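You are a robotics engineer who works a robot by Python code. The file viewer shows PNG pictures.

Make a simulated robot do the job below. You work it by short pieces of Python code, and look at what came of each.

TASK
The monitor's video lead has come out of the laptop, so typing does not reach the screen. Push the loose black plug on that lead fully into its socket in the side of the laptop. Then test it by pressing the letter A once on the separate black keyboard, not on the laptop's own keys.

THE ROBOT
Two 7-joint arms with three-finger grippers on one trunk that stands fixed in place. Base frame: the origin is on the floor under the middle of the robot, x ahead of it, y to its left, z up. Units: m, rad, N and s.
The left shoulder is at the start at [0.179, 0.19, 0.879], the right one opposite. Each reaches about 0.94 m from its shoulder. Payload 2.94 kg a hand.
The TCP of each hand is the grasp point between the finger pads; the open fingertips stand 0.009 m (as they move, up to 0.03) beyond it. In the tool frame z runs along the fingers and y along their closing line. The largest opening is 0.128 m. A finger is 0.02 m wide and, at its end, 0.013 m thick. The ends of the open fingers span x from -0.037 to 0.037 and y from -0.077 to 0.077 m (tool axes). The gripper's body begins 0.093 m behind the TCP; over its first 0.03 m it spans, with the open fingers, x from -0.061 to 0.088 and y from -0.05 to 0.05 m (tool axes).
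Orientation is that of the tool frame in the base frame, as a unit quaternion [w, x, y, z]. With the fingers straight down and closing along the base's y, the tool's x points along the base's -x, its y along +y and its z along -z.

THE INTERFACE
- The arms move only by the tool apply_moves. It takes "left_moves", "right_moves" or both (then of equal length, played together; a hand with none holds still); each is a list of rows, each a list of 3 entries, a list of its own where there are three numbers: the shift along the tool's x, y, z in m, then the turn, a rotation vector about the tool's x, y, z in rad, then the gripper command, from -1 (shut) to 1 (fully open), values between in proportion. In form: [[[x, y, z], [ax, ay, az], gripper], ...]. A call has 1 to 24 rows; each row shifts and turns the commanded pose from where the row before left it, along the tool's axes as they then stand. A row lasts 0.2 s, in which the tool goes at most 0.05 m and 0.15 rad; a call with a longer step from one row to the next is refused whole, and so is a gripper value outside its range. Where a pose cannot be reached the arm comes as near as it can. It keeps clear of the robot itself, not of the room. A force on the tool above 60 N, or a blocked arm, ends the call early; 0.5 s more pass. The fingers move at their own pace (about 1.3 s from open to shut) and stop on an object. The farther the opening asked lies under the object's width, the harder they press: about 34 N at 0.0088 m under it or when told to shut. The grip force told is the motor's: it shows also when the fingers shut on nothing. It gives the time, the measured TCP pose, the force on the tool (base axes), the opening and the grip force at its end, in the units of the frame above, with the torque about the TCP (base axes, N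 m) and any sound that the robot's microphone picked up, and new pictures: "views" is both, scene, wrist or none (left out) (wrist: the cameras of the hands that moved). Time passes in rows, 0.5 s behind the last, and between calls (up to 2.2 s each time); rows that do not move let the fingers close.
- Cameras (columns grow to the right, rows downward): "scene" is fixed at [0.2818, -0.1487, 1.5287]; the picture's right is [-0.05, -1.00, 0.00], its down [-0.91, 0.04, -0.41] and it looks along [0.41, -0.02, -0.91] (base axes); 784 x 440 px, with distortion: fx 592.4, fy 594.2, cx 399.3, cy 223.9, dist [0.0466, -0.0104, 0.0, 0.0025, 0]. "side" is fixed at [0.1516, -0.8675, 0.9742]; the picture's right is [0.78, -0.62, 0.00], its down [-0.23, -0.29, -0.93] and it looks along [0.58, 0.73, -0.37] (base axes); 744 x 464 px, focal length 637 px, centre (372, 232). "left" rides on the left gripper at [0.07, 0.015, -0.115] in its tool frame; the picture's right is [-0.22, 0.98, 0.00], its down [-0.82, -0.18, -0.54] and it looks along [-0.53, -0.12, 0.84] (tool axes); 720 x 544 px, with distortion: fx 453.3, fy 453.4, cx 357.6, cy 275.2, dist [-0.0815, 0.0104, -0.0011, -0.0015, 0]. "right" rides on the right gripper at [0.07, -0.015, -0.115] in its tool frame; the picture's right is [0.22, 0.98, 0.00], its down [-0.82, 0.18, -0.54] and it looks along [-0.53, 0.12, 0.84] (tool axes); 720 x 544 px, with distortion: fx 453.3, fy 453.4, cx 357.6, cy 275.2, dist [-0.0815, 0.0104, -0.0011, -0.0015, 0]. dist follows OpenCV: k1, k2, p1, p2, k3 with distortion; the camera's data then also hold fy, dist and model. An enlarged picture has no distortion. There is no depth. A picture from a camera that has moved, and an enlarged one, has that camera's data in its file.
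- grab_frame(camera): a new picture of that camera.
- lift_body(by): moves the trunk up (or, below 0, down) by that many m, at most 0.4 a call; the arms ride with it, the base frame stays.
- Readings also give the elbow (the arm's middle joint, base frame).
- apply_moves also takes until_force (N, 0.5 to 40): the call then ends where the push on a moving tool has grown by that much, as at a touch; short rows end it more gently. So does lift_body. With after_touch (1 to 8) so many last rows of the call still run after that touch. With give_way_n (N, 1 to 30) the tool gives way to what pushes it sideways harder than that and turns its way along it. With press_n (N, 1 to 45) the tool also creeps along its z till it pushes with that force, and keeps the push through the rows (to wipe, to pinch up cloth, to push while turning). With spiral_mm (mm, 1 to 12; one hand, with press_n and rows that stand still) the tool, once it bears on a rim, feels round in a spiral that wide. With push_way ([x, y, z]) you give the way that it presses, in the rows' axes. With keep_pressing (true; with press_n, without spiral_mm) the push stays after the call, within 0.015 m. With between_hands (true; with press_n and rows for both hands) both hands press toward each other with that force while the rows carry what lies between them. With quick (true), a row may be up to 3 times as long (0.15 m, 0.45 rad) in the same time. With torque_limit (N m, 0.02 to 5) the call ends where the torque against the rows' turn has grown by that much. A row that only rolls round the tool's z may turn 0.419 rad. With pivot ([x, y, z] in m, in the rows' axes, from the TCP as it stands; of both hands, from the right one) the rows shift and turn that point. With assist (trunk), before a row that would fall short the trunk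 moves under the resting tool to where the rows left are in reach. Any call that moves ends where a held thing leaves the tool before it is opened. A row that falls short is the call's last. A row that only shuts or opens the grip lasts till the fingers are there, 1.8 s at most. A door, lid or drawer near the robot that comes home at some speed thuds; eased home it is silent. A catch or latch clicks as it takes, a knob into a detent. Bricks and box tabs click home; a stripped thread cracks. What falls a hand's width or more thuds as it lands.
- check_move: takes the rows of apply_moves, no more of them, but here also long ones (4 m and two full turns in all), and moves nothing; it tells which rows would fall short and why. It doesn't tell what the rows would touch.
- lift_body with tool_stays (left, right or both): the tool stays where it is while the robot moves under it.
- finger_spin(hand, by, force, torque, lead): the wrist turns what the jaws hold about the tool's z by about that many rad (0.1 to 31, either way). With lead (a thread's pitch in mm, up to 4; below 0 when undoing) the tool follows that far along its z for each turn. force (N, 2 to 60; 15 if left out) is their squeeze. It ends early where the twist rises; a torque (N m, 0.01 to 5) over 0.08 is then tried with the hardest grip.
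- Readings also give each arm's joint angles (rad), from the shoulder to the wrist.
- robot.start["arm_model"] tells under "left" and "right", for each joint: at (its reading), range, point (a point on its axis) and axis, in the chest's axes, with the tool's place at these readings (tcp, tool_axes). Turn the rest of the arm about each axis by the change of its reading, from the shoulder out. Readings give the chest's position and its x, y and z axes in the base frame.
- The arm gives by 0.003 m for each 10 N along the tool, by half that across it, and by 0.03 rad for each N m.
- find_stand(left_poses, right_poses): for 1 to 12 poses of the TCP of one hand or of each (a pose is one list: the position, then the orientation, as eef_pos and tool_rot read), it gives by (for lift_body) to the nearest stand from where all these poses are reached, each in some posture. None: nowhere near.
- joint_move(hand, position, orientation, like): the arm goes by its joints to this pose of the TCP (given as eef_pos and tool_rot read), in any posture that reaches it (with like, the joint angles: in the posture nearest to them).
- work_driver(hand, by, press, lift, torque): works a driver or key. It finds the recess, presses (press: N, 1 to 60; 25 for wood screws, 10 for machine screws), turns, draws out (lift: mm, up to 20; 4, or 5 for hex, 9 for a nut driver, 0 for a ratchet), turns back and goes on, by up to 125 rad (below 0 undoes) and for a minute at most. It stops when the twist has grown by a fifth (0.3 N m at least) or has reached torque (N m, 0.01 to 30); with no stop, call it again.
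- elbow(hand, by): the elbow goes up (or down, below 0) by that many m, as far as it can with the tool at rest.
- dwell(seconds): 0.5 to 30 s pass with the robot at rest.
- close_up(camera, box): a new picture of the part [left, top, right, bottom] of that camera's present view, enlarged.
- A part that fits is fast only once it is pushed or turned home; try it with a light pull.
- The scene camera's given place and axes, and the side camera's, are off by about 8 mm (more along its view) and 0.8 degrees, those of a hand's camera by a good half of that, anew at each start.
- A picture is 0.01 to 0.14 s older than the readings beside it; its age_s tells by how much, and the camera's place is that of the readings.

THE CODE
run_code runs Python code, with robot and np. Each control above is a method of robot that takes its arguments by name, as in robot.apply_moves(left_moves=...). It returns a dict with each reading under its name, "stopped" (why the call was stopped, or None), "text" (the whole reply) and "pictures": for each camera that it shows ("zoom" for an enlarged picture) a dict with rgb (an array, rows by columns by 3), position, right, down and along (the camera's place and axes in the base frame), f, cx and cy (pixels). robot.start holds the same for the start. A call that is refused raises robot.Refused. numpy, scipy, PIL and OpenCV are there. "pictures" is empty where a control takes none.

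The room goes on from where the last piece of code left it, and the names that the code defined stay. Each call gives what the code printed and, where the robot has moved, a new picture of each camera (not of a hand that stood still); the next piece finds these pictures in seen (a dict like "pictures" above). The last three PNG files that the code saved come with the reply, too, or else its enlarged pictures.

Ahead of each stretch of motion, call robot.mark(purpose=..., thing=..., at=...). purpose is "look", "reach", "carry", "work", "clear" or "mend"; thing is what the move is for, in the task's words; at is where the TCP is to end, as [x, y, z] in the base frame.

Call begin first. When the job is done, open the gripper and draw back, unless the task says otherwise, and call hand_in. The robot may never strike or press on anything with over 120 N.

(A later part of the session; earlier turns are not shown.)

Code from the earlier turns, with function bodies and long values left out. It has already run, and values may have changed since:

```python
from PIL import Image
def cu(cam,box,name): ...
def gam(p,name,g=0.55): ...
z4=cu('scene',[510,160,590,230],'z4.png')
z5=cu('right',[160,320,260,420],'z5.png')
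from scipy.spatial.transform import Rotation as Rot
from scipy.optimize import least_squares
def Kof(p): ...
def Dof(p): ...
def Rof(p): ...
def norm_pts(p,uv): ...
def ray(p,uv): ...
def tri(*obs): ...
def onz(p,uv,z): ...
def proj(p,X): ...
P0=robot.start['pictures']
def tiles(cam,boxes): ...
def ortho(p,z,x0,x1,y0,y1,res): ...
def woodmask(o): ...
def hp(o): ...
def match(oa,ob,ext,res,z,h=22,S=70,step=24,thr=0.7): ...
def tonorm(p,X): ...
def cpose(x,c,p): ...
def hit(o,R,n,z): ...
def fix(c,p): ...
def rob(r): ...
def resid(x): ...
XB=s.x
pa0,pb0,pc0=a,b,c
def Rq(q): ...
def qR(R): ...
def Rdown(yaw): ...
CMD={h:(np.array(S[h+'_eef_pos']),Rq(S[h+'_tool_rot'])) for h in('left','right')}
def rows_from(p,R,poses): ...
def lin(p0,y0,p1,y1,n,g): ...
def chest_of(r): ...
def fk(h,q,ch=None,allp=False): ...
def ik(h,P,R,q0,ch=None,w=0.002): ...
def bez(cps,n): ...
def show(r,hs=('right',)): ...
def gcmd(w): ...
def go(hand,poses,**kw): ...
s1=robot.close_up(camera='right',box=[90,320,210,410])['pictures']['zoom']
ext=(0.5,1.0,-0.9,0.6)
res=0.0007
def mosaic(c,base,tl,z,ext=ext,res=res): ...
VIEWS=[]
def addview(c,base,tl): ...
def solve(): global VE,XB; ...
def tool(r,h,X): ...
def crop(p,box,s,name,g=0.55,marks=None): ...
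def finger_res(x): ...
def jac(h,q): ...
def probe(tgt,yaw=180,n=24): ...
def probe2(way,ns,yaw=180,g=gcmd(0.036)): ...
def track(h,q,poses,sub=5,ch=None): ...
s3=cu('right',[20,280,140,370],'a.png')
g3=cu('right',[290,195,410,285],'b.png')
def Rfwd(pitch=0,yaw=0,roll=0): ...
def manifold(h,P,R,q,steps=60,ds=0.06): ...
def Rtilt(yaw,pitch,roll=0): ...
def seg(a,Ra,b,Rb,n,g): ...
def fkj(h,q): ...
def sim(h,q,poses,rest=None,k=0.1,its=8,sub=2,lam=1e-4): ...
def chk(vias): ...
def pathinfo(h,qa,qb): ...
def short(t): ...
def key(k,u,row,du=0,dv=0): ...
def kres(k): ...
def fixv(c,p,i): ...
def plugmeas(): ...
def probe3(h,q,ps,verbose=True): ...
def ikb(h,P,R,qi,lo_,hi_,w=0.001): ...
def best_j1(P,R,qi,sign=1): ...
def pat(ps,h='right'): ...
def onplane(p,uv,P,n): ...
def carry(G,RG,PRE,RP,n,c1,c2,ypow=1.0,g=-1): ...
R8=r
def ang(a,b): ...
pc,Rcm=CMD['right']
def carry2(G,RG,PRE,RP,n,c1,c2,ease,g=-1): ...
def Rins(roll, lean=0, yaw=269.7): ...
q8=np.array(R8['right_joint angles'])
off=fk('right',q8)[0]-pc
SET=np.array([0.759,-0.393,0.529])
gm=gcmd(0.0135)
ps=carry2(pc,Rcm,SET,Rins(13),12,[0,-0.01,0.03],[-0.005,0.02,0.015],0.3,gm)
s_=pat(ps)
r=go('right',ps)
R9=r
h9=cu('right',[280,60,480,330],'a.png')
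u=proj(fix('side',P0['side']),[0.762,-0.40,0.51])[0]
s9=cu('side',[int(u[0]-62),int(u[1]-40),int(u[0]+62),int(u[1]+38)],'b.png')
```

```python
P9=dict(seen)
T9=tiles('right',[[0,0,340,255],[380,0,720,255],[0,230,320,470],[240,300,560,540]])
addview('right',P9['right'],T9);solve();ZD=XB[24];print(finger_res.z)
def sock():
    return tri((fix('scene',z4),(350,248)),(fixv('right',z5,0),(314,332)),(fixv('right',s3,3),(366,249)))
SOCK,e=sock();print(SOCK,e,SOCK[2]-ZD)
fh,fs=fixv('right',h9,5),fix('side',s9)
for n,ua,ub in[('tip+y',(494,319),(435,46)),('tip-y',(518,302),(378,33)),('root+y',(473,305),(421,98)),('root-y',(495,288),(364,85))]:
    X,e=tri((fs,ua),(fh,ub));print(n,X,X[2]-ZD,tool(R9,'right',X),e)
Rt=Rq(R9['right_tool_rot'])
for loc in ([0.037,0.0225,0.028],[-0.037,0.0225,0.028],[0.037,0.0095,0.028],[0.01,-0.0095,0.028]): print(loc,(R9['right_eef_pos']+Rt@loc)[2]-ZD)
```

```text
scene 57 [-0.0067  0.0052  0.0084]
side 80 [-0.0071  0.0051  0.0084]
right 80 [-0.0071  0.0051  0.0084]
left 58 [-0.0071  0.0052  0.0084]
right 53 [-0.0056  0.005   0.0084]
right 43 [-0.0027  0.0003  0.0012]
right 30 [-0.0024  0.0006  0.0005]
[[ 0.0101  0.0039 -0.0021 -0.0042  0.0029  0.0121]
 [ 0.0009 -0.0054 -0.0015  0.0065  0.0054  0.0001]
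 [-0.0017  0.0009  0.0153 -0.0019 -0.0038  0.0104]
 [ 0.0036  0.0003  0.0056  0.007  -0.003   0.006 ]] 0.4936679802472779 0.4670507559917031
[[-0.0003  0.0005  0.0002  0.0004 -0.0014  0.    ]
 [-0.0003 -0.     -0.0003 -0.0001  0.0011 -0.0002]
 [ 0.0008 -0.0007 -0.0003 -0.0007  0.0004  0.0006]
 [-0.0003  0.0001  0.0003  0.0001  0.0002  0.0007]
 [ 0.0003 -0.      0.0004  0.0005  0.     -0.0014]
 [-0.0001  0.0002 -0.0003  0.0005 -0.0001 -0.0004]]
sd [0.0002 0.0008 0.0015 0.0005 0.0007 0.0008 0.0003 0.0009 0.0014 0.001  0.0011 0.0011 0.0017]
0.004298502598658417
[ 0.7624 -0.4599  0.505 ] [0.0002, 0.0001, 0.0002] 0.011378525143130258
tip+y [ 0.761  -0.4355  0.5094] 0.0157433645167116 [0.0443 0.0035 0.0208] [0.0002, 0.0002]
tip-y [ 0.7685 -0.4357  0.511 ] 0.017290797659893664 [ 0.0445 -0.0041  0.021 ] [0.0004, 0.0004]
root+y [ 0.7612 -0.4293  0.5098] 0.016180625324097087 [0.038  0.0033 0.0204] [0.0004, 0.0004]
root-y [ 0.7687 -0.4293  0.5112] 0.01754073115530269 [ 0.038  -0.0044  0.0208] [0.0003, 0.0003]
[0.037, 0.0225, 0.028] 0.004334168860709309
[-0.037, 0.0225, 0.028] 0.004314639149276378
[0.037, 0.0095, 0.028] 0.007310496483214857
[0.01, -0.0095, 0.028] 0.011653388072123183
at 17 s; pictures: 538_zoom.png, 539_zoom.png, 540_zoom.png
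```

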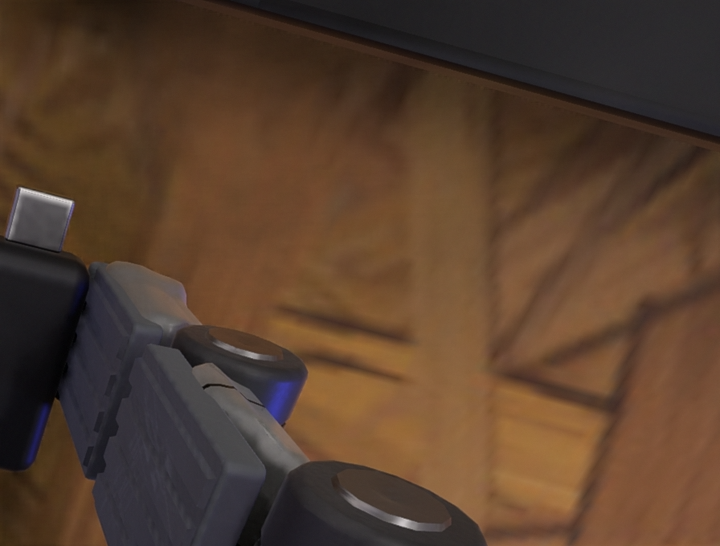

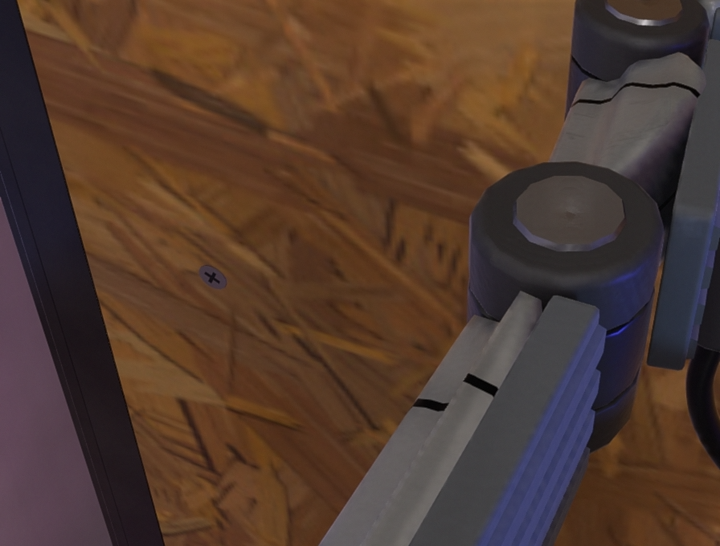

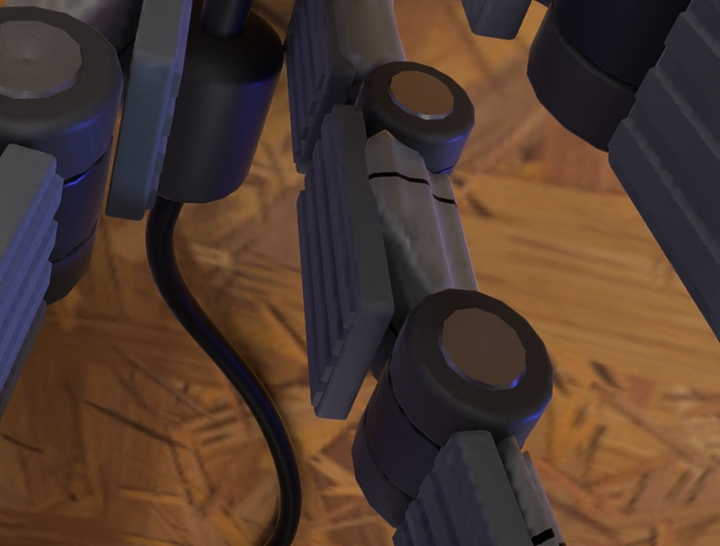

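```python
pc,Rcm=CMD['right'];tg=pc+[-0.0015,0,-0.0045]
ps=seg(pc,Rcm,tg,Rcm,2,gm)+[(tg,Rcm,gcmd(0.026))];print(pat(ps))
robot.mark(purpose='carry',thing='loose black plug',at=tg.tolist())
r=go('right',ps,until_force=8);show(r);R10=r
BS=[445,312,569,390];BH=[280,60,480,330]
h10=cu('right',BH,'a.png');gam(h10,'a.png')
s10=cu('side',BS,'b.png');gam(s10,'b.png')
```

```text
('...', '')
stopped: None t 17.9
right pos [0.7588, -0.392, 0.5262] rot [0.081, -0.702, 0.703, -0.081] F [0.3, 0.3, 0.4] T [-0.03, 0.0, -0.01] open 0.0264 gf 0.4 
 q [-0.161, 2.498, 0.337, 1.405, 2.311, -0.702, -1.386] elbow [0.4232, -0.411, 0.9401]
at 18 s; pictures: scene, right, side, a.png, b.png
```

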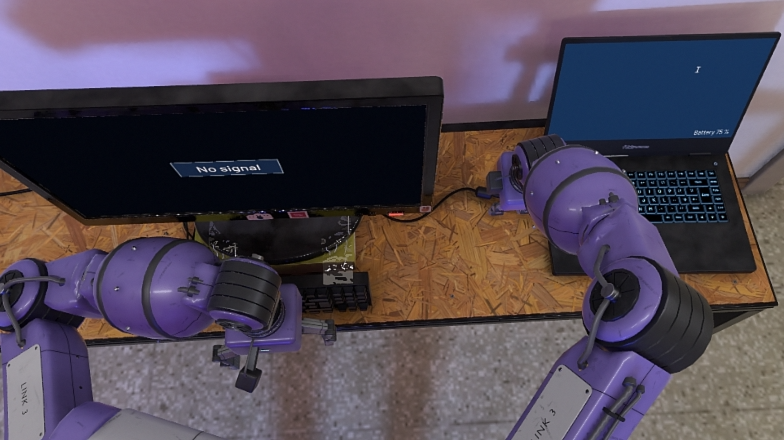

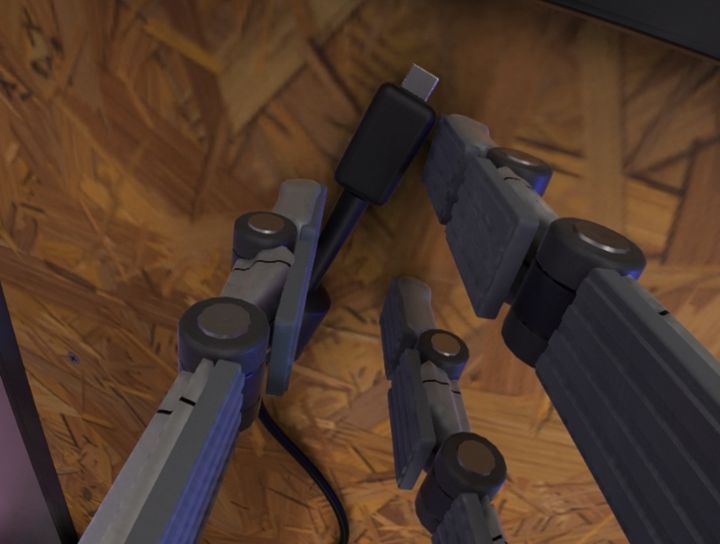

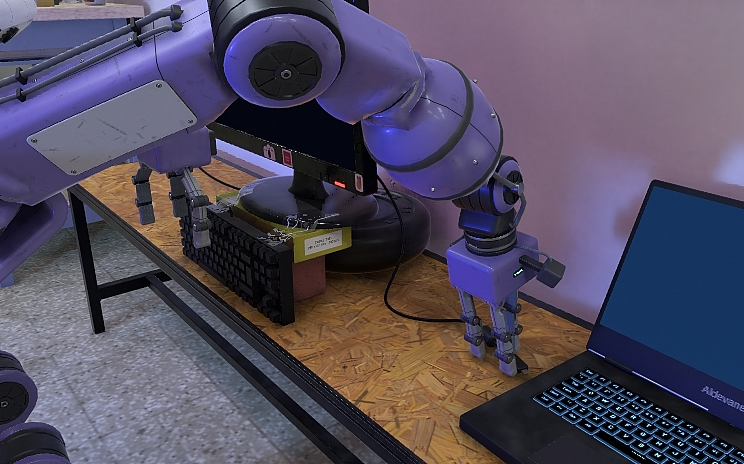

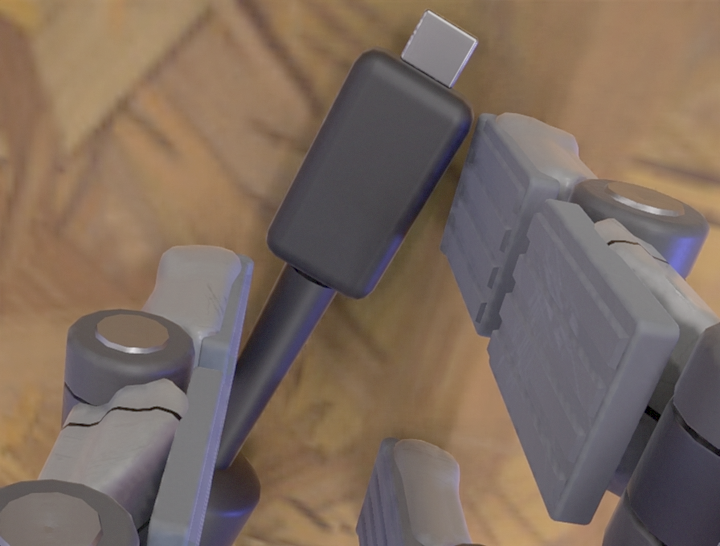

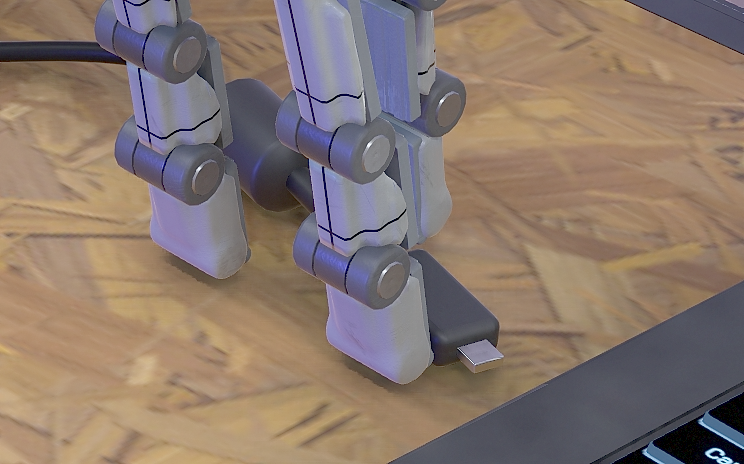

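```python
def register(c,base,tl,ref=None,verbose=True):
    # refine this view's pose against the desk texture of earlier views; returns a function fixing its pictures
    fb=fix(c,base);o=mosaic(c,base,tl,ZD);W=[];N=[]
    hv=[id(v[1]) for v in VIEWS if v[0] in('right','left')]
    for c2,p2,f2_,o2,z2_ in VIEWS:
        m=match(o,o2,ext,res,ZD,S=25,step=20)
        if len(m)<8: continue
        m[:,5]=z2_;q=fixv(c2,p2,hv.index(id(p2))) if id(p2) in hv else fix(c2,p2)
        W.append(hit(q['position'],Rof(q),tonorm(f2_,m[:,3:]),ZD));N.append(tonorm(fb,m[:,:3]))
    W=np.vstack(W);N=np.vstack(N)
    def app(p,e):
        q=fix(c,p);R=Rot.from_rotvec(e[3:]).as_matrix()@Rof(q);q['position']=q['position']+e[:3];q['right'],q['down'],q['along']=R.T;return q
    s=least_squares(lambda e:np.r_[rob(((tonorm(app(base,e),W)-N)/0.001).ravel()),e/np.array([.0005]*3+[.002]*3)],np.zeros(6),x_scale=0.001)
    if verbose: print('reg',len(W),s.x,np.sqrt((s.fun**2).mean()))
    return lambda p:app(p,s.x)
TB=[[0,0,340,255],[380,0,720,255],[0,230,320,470],[240,300,560,540]]
F10=register('right',seen['right'],tiles('right',TB))
fh,fs=F10(h10),fix('side',s10)
for n,ua,ub in[('tip+y',(475,366),(478,42)),('tip-y',(504,355),(428,11)),('root+y',(458,347),(450,89)),('root-y',(486,339),(401,58))]:
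    X,e=tri((fs,ua),(fh,ub));print(n,X,round(X[2]-ZD,4),tool(R10,'right',X),e)
for n,uv,h in(('tipmid',(453,27),.0055),('rootmid',(425,73),.0061),('rear top',(314,277),.0113),('boot',(232,420),.0095)):
    X=onz(fh,uv,ZD+h);print(n,X,tool(R10,'right',X))
gam(robot.close_up(camera='scene',box=[440,165,540,235])['pictures']['zoom'],'a.png')
```

```text
code5:21: RuntimeWarning: overflow encountered in cast
  K=Kof(p);u=(K[0,0]*xd+K[0,2]).reshape(X.shape).astype(np.float32);v=(K[1,1]*yd+K[1,2]).reshape(X.shape).astype(np.float32)
reg 347 [ 0.0014  0.0009  0.0004 -0.0003 -0.     -0.0009] 0.5475128354678749
tip+y [ 0.7542 -0.4366  0.5006] 0.007 [0.0446 0.0103 0.0238] [0.0003, 0.0003]
tip-y [ 0.7614 -0.4387  0.5016] 0.0079 [0.0467 0.003  0.0246] [0.0003, 0.0003]
root+y [ 0.756  -0.4303  0.5015] 0.0079 [0.0383 0.0083 0.0234] [0.0002, 0.0002]
root-y [ 0.7633 -0.4324  0.5017] 0.008 [0.0404 0.0012 0.0249] [0.0001, 0.0001]
tipmid [ 0.7578 -0.4372  0.4992] [0.0452 0.0071 0.0261]
rootmid [ 0.7598 -0.431   0.4998] [0.039 0.005 0.026]
rear top [ 0.7678 -0.4007  0.505 ] [ 0.0086 -0.0039  0.0227]
boot [ 0.7764 -0.3712  0.5032] [-0.0208 -0.0119  0.0264]
at 18 s; pictures: a.png
```

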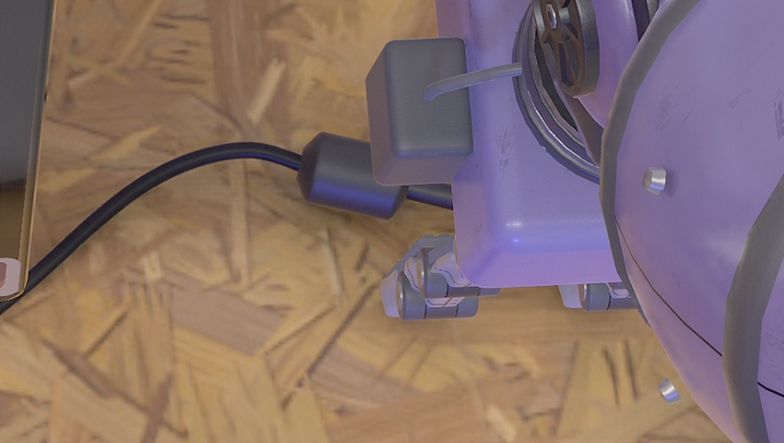

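```python
pc,Rcm=CMD['right'];tg=pc+[0.003,-0.002,0.0];Rn=Rins(13,0,255)
ps=seg(pc,Rcm,tg,Rn,3,gcmd(0.026));s_=pat(ps);print(s_);assert 'x' not in s_[0]
robot.mark(purpose='mend',thing='loose black plug',at=tg.tolist())
r=go('right',ps,until_force=8);show(r);R11=r
h11=cu('right',BH,'a.png');gam(h11,'a.png')
s11=cu('side',BS,'b.png');gam(s11,'b.png')
```

```text
('...', '')
stopped: None t 18.9
right pos [0.7612, -0.3937, 0.5274] rot [0.07, -0.604, 0.788, -0.092] F [0.4, 0.1, -0.6] T [0.02, -0.03, 0.01] open 0.0264 gf 0.1 
 q [-0.152, 2.553, 0.291, 1.401, 2.304, -0.693, -1.087] elbow [0.431, -0.3944, 0.9462]
at 19 s; pictures: scene, right, side, a.png, b.png
```

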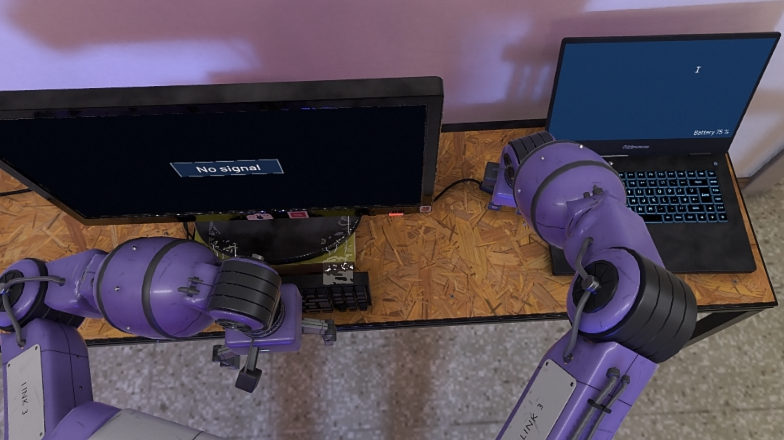

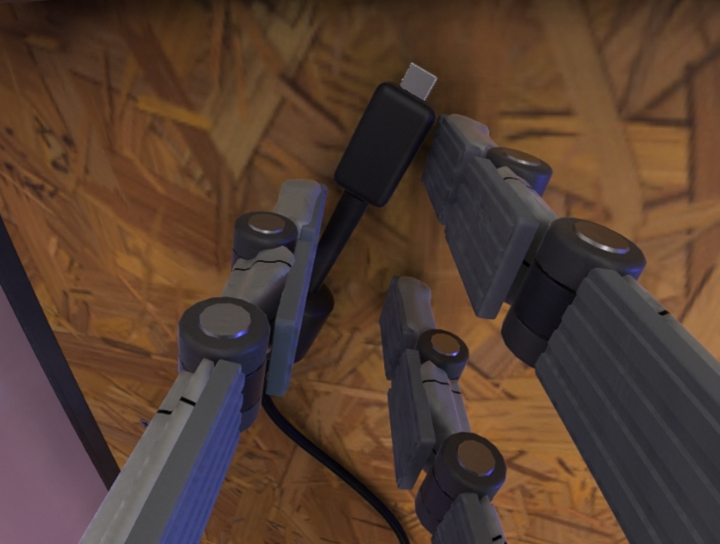

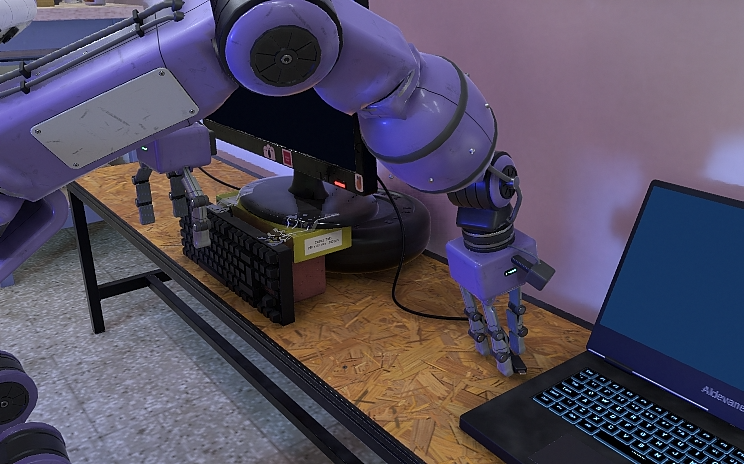

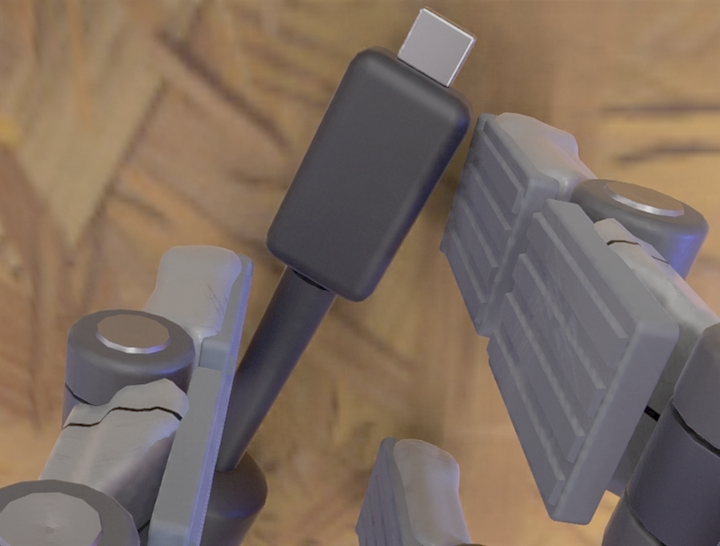

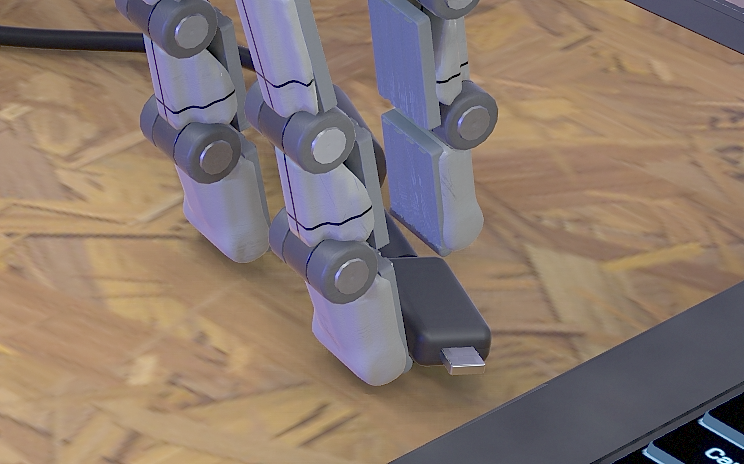

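```python
pc,Rcm=CMD['right'];tg=pc+[-0.001,0,-0.0042]
ps=seg(pc,Rcm,tg,Rcm,5,gcmd(0.021));s_=pat(ps);print(s_);assert 'x' not in s_[0]
robot.mark(purpose='mend',thing='loose black plug',at=tg.tolist())
r=go('right',ps,until_force=4);show(r);R12=r
h12=cu('right',BH,'a.png');gam(h12,'a.png')
s12=cu('side',BS,'b.png');gam(s12,'b.png')
```

```text
('.....', '')
stopped: None t 25.4
right pos [0.7602, -0.3946, 0.5221] rot [0.071, -0.604, 0.789, -0.093] F [-0.3, 0.3, 0.3] T [-0.02, 0.05, 0.0] open 0.0212 gf 0.5 
 q [-0.155, 2.553, 0.29, 1.408, 2.297, -0.682, -1.079] elbow [0.431, -0.3944, 0.9462]
at 25 s; pictures: scene, right, side, a.png, b.png
```

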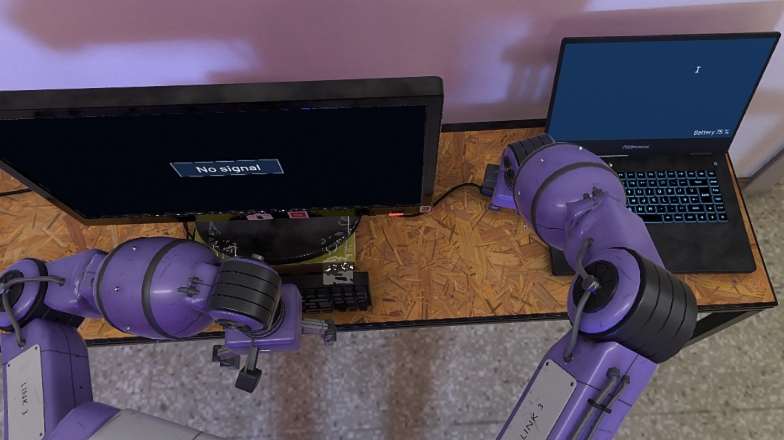

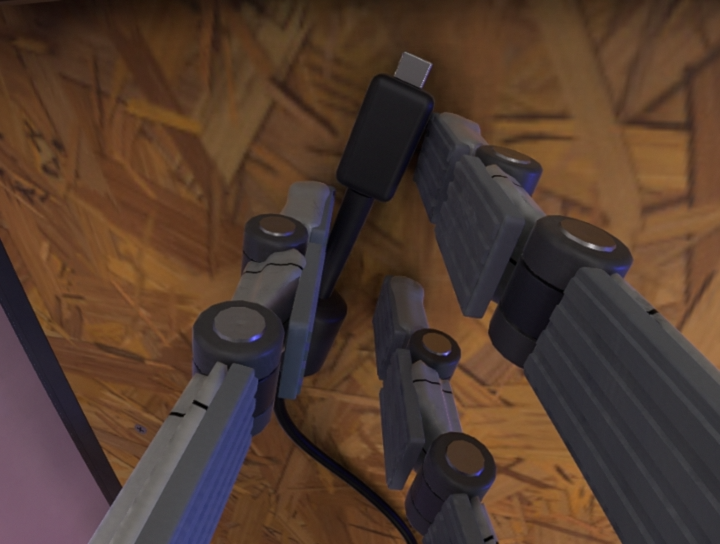

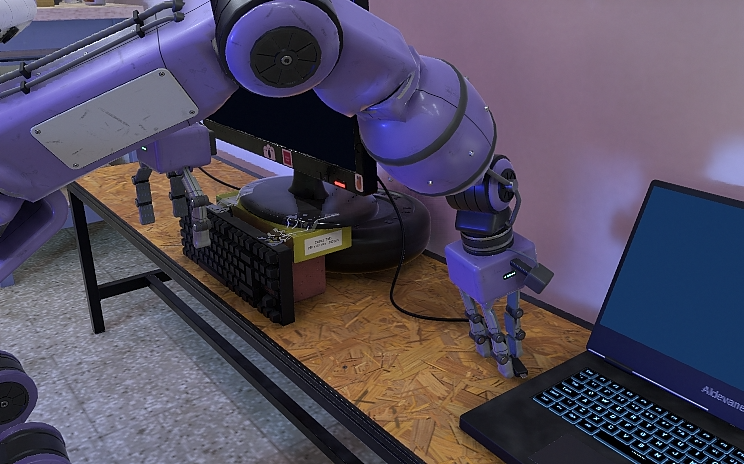

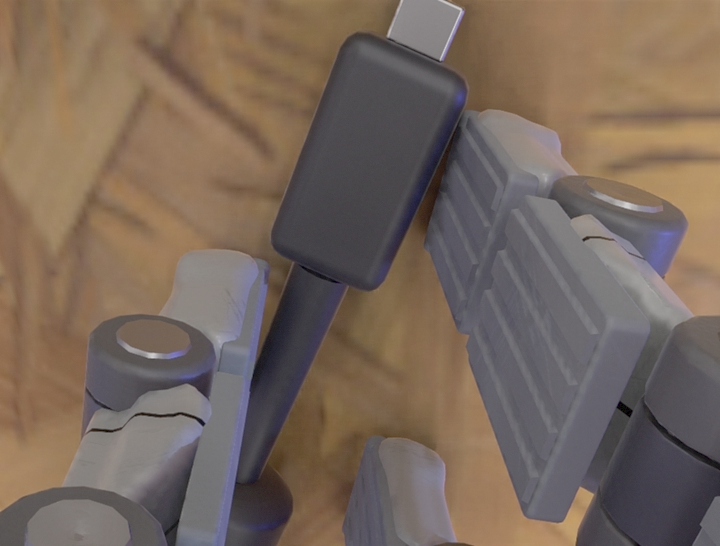

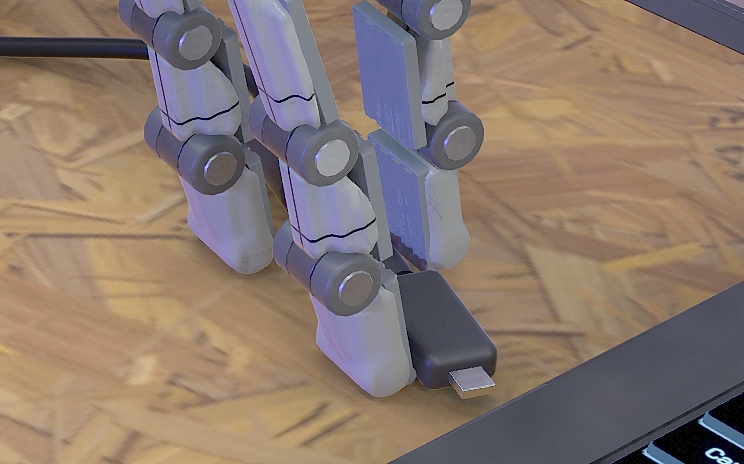

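```python
F12=register('right',seen['right'],tiles('right',TB))
t12=cu('right',[350,40,470,130],'a.png');gam(t12,'a.png')
Image.fromarray(crop(s12,[400,320,530,410],8,None)).save('b.png')
Image.fromarray(crop(s11,[400,300,530,390],8,None)).save('c.png')
```

```text
reg 277 [ 0.001  -0.0002  0.0001 -0.0005 -0.0024 -0.0011] 0.5180578530679424
at 25 s; pictures: a.png, b.png, c.png
```

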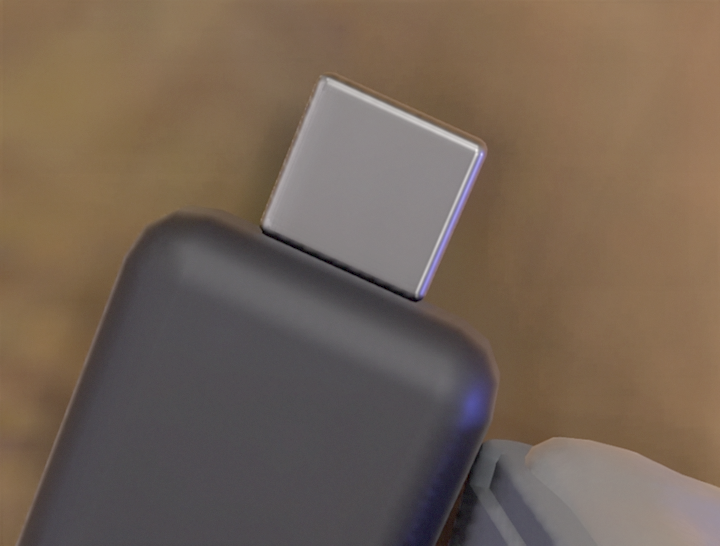

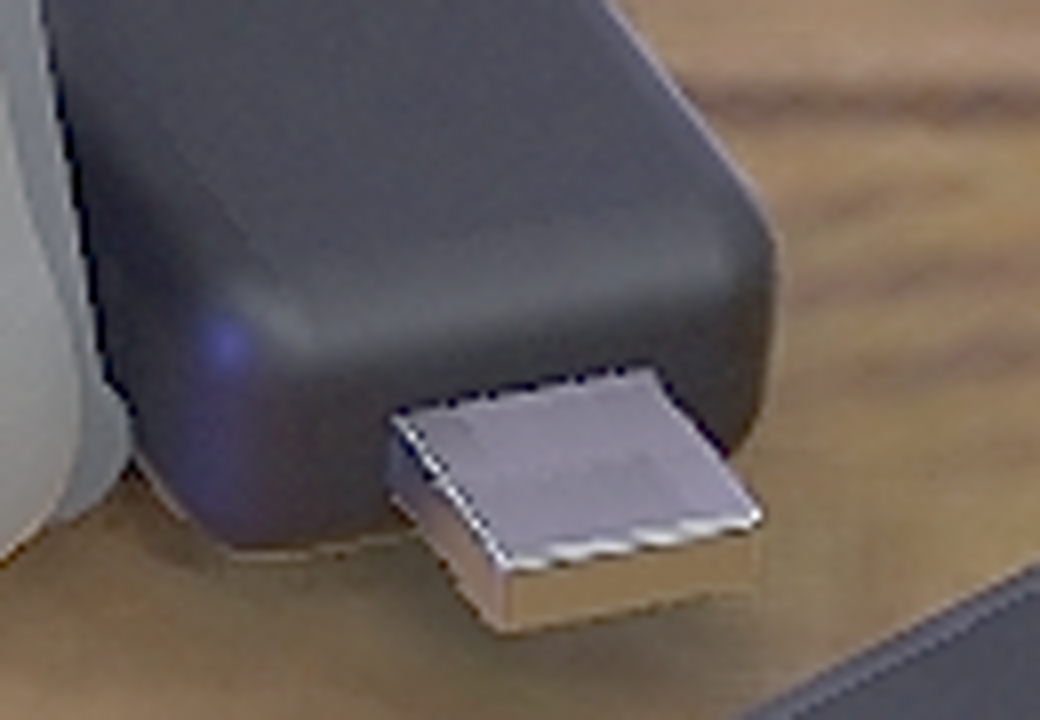

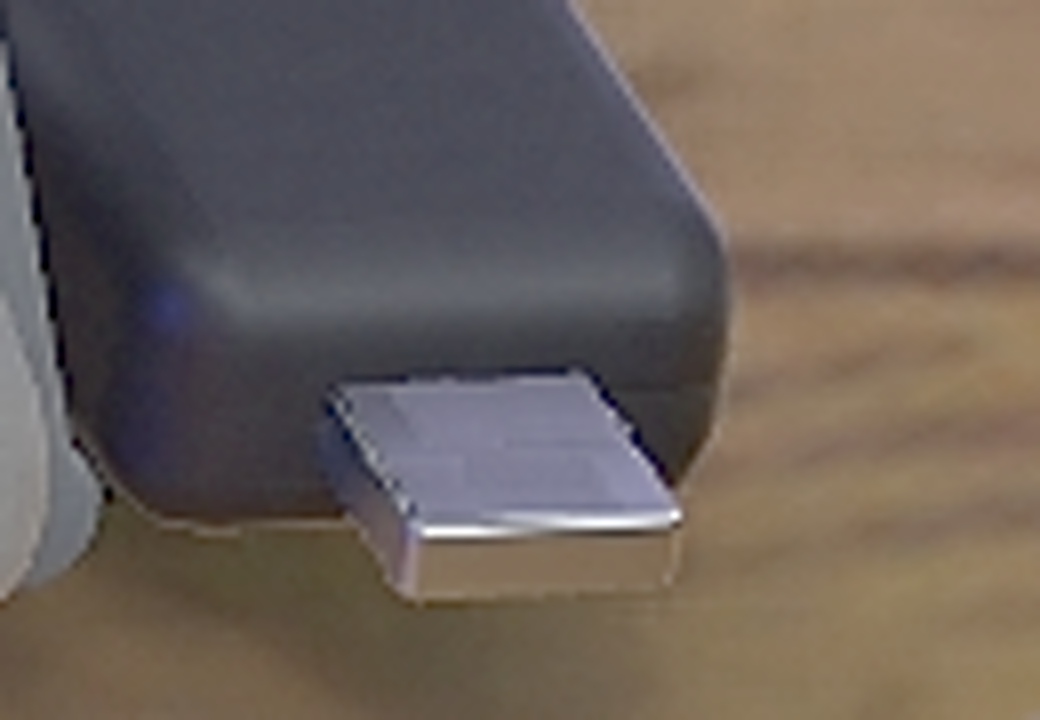

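```python
def uncrop(pts,box,s=8): return [(box[0]+(x+.5)/s-.5,box[1]+(y+.5)/s-.5) for x,y in pts]
# plug frame: origin tip centre, x forward, y left, z up ; order tip+y(tool, = plug right), tip-y, root+y, root-y
TIPM=np.array([[0,-.0038,.00115],[0,.0038,.00115],[-.0063,-.0038,.00115],[-.0063,.0038,.00115]])
REARTOP=np.array([[-.0377,0,.0042]])
def Rplug(x): return Rot.from_euler('ZYX',x[3:6],degrees=True).as_matrix()
def fitplug(obs,x0):
    def f(x):
        return np.concatenate([((proj(p,x[:3]+M@Rplug(x).T)-np.array(uv))*np.linalg.norm(x[:3]-p['position'])/p['f']*1000*w).ravel() for p,M,uv,w in obs])
    s=least_squares(f,x0,x_scale=[.001]*3+[1]*3);x=s.x
    print('tip',x[:3],'h %.1f mm'%((x[2]-ZD)*1000),'yaw %.1f nose-down %.1f roll %.1f'%tuple(x[3:]),'res mm',np.abs(s.fun).max().round(2));return x
x=fitplug([(fix('side',s12),TIPM,uncrop([(505,568),(765,518),(390,417),(650,368)],[400,320]),1),(F12(t12),TIPM,[(485,150),(323,76),(420,301),(261,229)],1),(F12(h12),REARTOP,[(320,273)],1)],[0.75,-0.44,0.5,245,4,0])
x=fitplug([(fix('side',s11),TIPM,uncrop([(418,533),(683,515),(328,392),(588,373)],[400,300]),1),(F12(h11),TIPM,[(477,38),(424,8),(449,87),(397,55)],1),(F12(h11),REARTOP,[(313,279)],1)],[0.75,-0.44,0.5,245,4,0])
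x=fitplug([(fix('side',pa0),TIPM,[(97,360),(132,380),(129,341),(164,361)],1),(fixv('right',g3,3),TIPM,[(446,62),(353,47),(431,137),(338,121)],1),(fixv('right',g3,3),REARTOP,[(316,479)],1),(fix('side',pa0),REARTOP,[(303,250)],1)],[0.66,-0.32,0.5,180,4,0])
```

```text
tip [ 0.7493 -0.4416  0.4987] h 5.1 mm yaw 246.2 nose-down 6.5 roll 2.6 res mm 0.42
tip [ 0.7495 -0.4393  0.503 ] h 9.3 mm yaw 239.7 nose-down 2.0 roll -0.6 res mm 1.07
tip [ 0.6627 -0.319   0.4977] h 4.1 mm yaw 179.9 nose-down 4.7 roll 2.7 res mm 0.5
at 25 s; pictures: none, as the robot has not moved
```

```python
pc,Rcm=CMD['right'];tg=pc+[0,0,-0.001];gm=gcmd(0.007)
robot.mark(purpose='reach',thing='loose black plug',at=tg.tolist())
r=go('right',seg(pc,Rcm,tg,Rcm,2,gm)+[(tg,Rcm,gm)]*2);show(r);R13=r
h13=cu('right',[280,40,480,330],'a.png');gam(h13,'a.png')
s13=cu('side',BS,'b.png');gam(s13,'b.png')
```

```text
stopped: None t 26.7
right pos [0.7588, -0.395, 0.5224] rot [0.071, -0.604, 0.788, -0.092] F [0.0, 0.2, -0.8] T [-0.01, -0.02, -0.01] open 0.0144 gf 20.0 
 q [-0.157, 2.552, 0.291, 1.408, 2.295, -0.682, -1.079] elbow [0.4326, -0.3948, 0.9437]
at 27 s; pictures: scene, right, side, a.png, b.png
```

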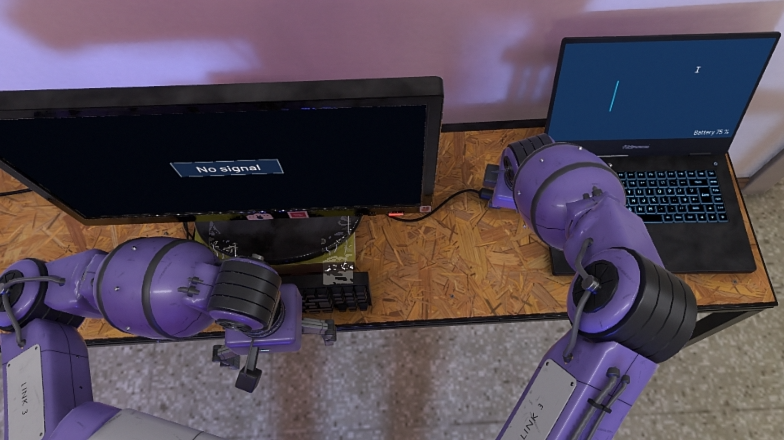

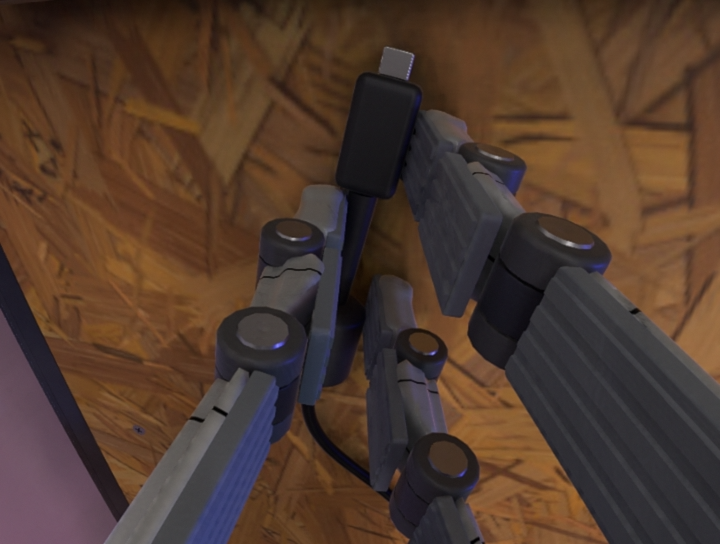

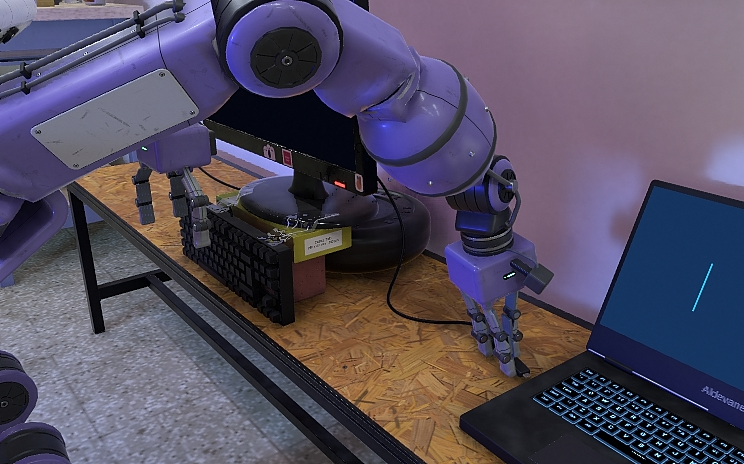

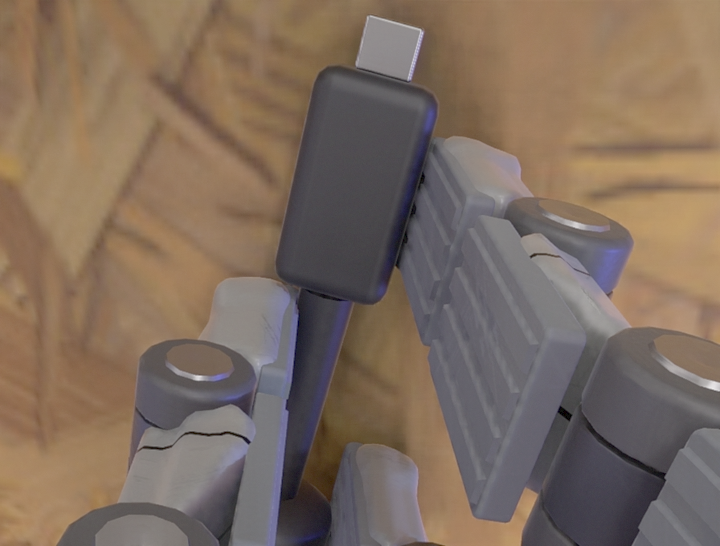

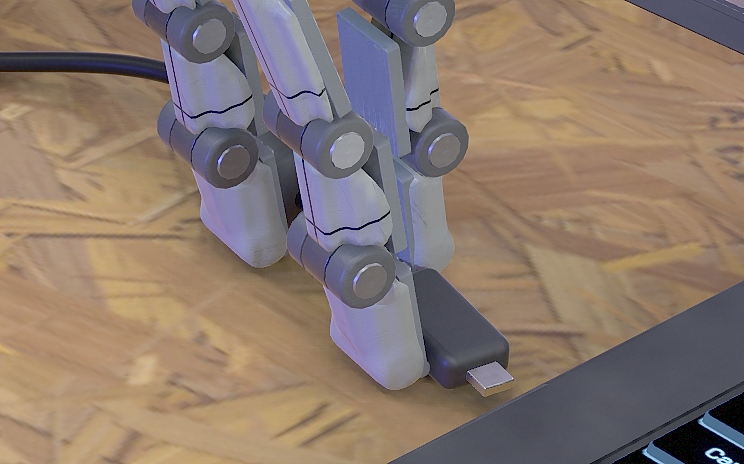

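```python
F13=register('right',seen['right'],tiles('right',TB))
BT=[335,35,455,125]
t13=cu('right',BT,'a.png');gam(t13,'a.png')
Image.fromarray(crop(s13,[410,320,540,410],8,None)).save('b.png')
c13=cu('scene',[440,165,540,235],'c.png');gam(c13,'c.png')
```

```text
reg 301 [ 0.0014 -0.0005 -0.0004  0.0013 -0.0011 -0.0011] 0.5519487078397562
at 27 s; pictures: a.png, b.png, c.png
```

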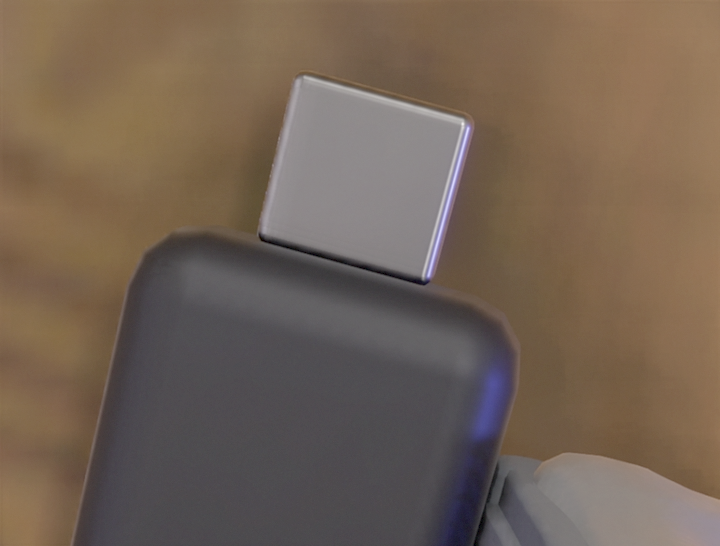

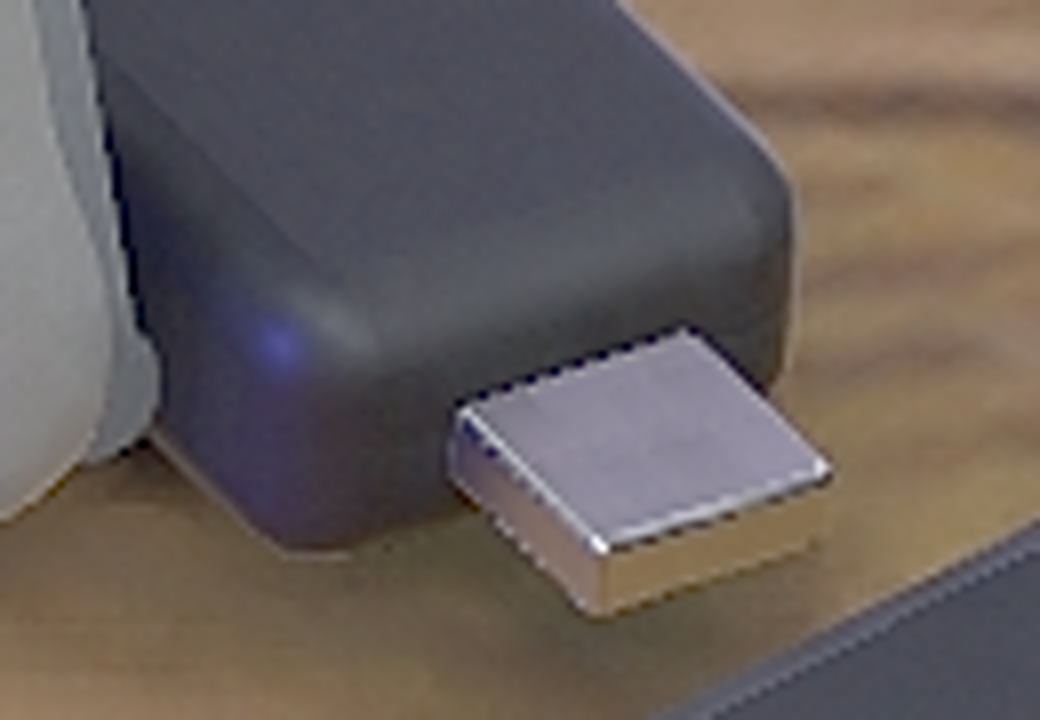

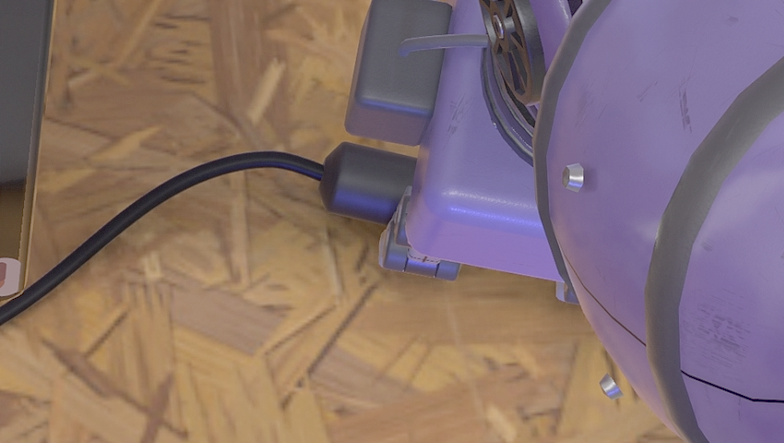

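```python
sp=uncrop([(601,550),(835,470),(458,409),(688,328)],[410,320])
x13=fitplug([(fix('side',s13),TIPM,sp,1),(F13(t13),TIPM,[(470,122),(297,74),(431,285),(258,237)],1),(F13(h13),REARTOP,[(328,296)],1)],[0.75,-0.44,0.5,253,4,0])
def linedir(*obs):
    N=[]
    for p,a,b in obs:
        n=np.cross(ray(p,a)[1],ray(p,b)[1]);N.append(n/np.linalg.norm(n))
    d=np.linalg.svd(np.array(N))[2][-1];return d
def azel(d): return np.degrees(np.arctan2(d[1],d[0]))%360,np.degrees(np.arcsin(d[2]))
fs=fix('side',s13)
d=linedir((fs,*uncrop([(612,556),(828,481)],[410,320])),(fs,*uncrop([(468,401),(680,326)],[410,320])),(F13(t13),(304,77),(462,121)),(F13(t13),(266,241),(424,284)));d*=np.sign(d[0]);print('lateral',azel(d))
d=linedir((fs,(441,274),(505,338)),(F13(h13),(313,85),(277,268)),(F13(h13),(436,112),(387,290)));d*=-np.sign(d[1]);print('axis',azel(d))
d=linedir((fs,*uncrop([(622,0),(770,150)],[410,320])),(fs,*uncrop([(468,415),(598,543)],[410,320])),(F13(h13),(313,85),(277,268)),(F13(h13),(436,112),(387,290)));d*=-np.sign(d[1]);print('axis',azel(d))
fr_=onz(fix('scene',c13),(328,175),ZD+0.0125);print('ferrite rear',fr_,azel((x13[:3]-fr_)/np.linalg.norm(x13[:3]-fr_)))
print('laptop edge check')
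fs3=fixv('right',s3,3)
a=np.radians(-2.15);NIN=np.array([np.sin(a),-np.cos(a),0]);ALONG=np.array([np.cos(a),np.sin(a),0])
Image.fromarray(np.hstack([crop(z4,[325,210,375,290],9,None),crop(z5,[290,292,340,372],9,None),crop(s1,[336,270,386,350],9,None)])).save('a.png')
Image.fromarray(crop(s3,[320,185,420,315],7,None)).save('b.png')
```

```text
tip [ 0.7539 -0.4435  0.4988] h 5.1 mm yaw 255.3 nose-down 7.2 roll 4.8 res mm 0.44
lateral (np.float64(343.60773364844255), np.float64(5.50660286638168))
axis (np.float64(255.36003602661918), np.float64(-5.8458309125358605))
axis (np.float64(255.30014799932013), np.float64(-5.367437671515495))
ferrite rear [ 0.7829 -0.3407  0.5062] (np.float64(254.2677993542423), np.float64(-3.9446026819121136))
laptop edge check
at 27 s; pictures: a.png, b.png
```

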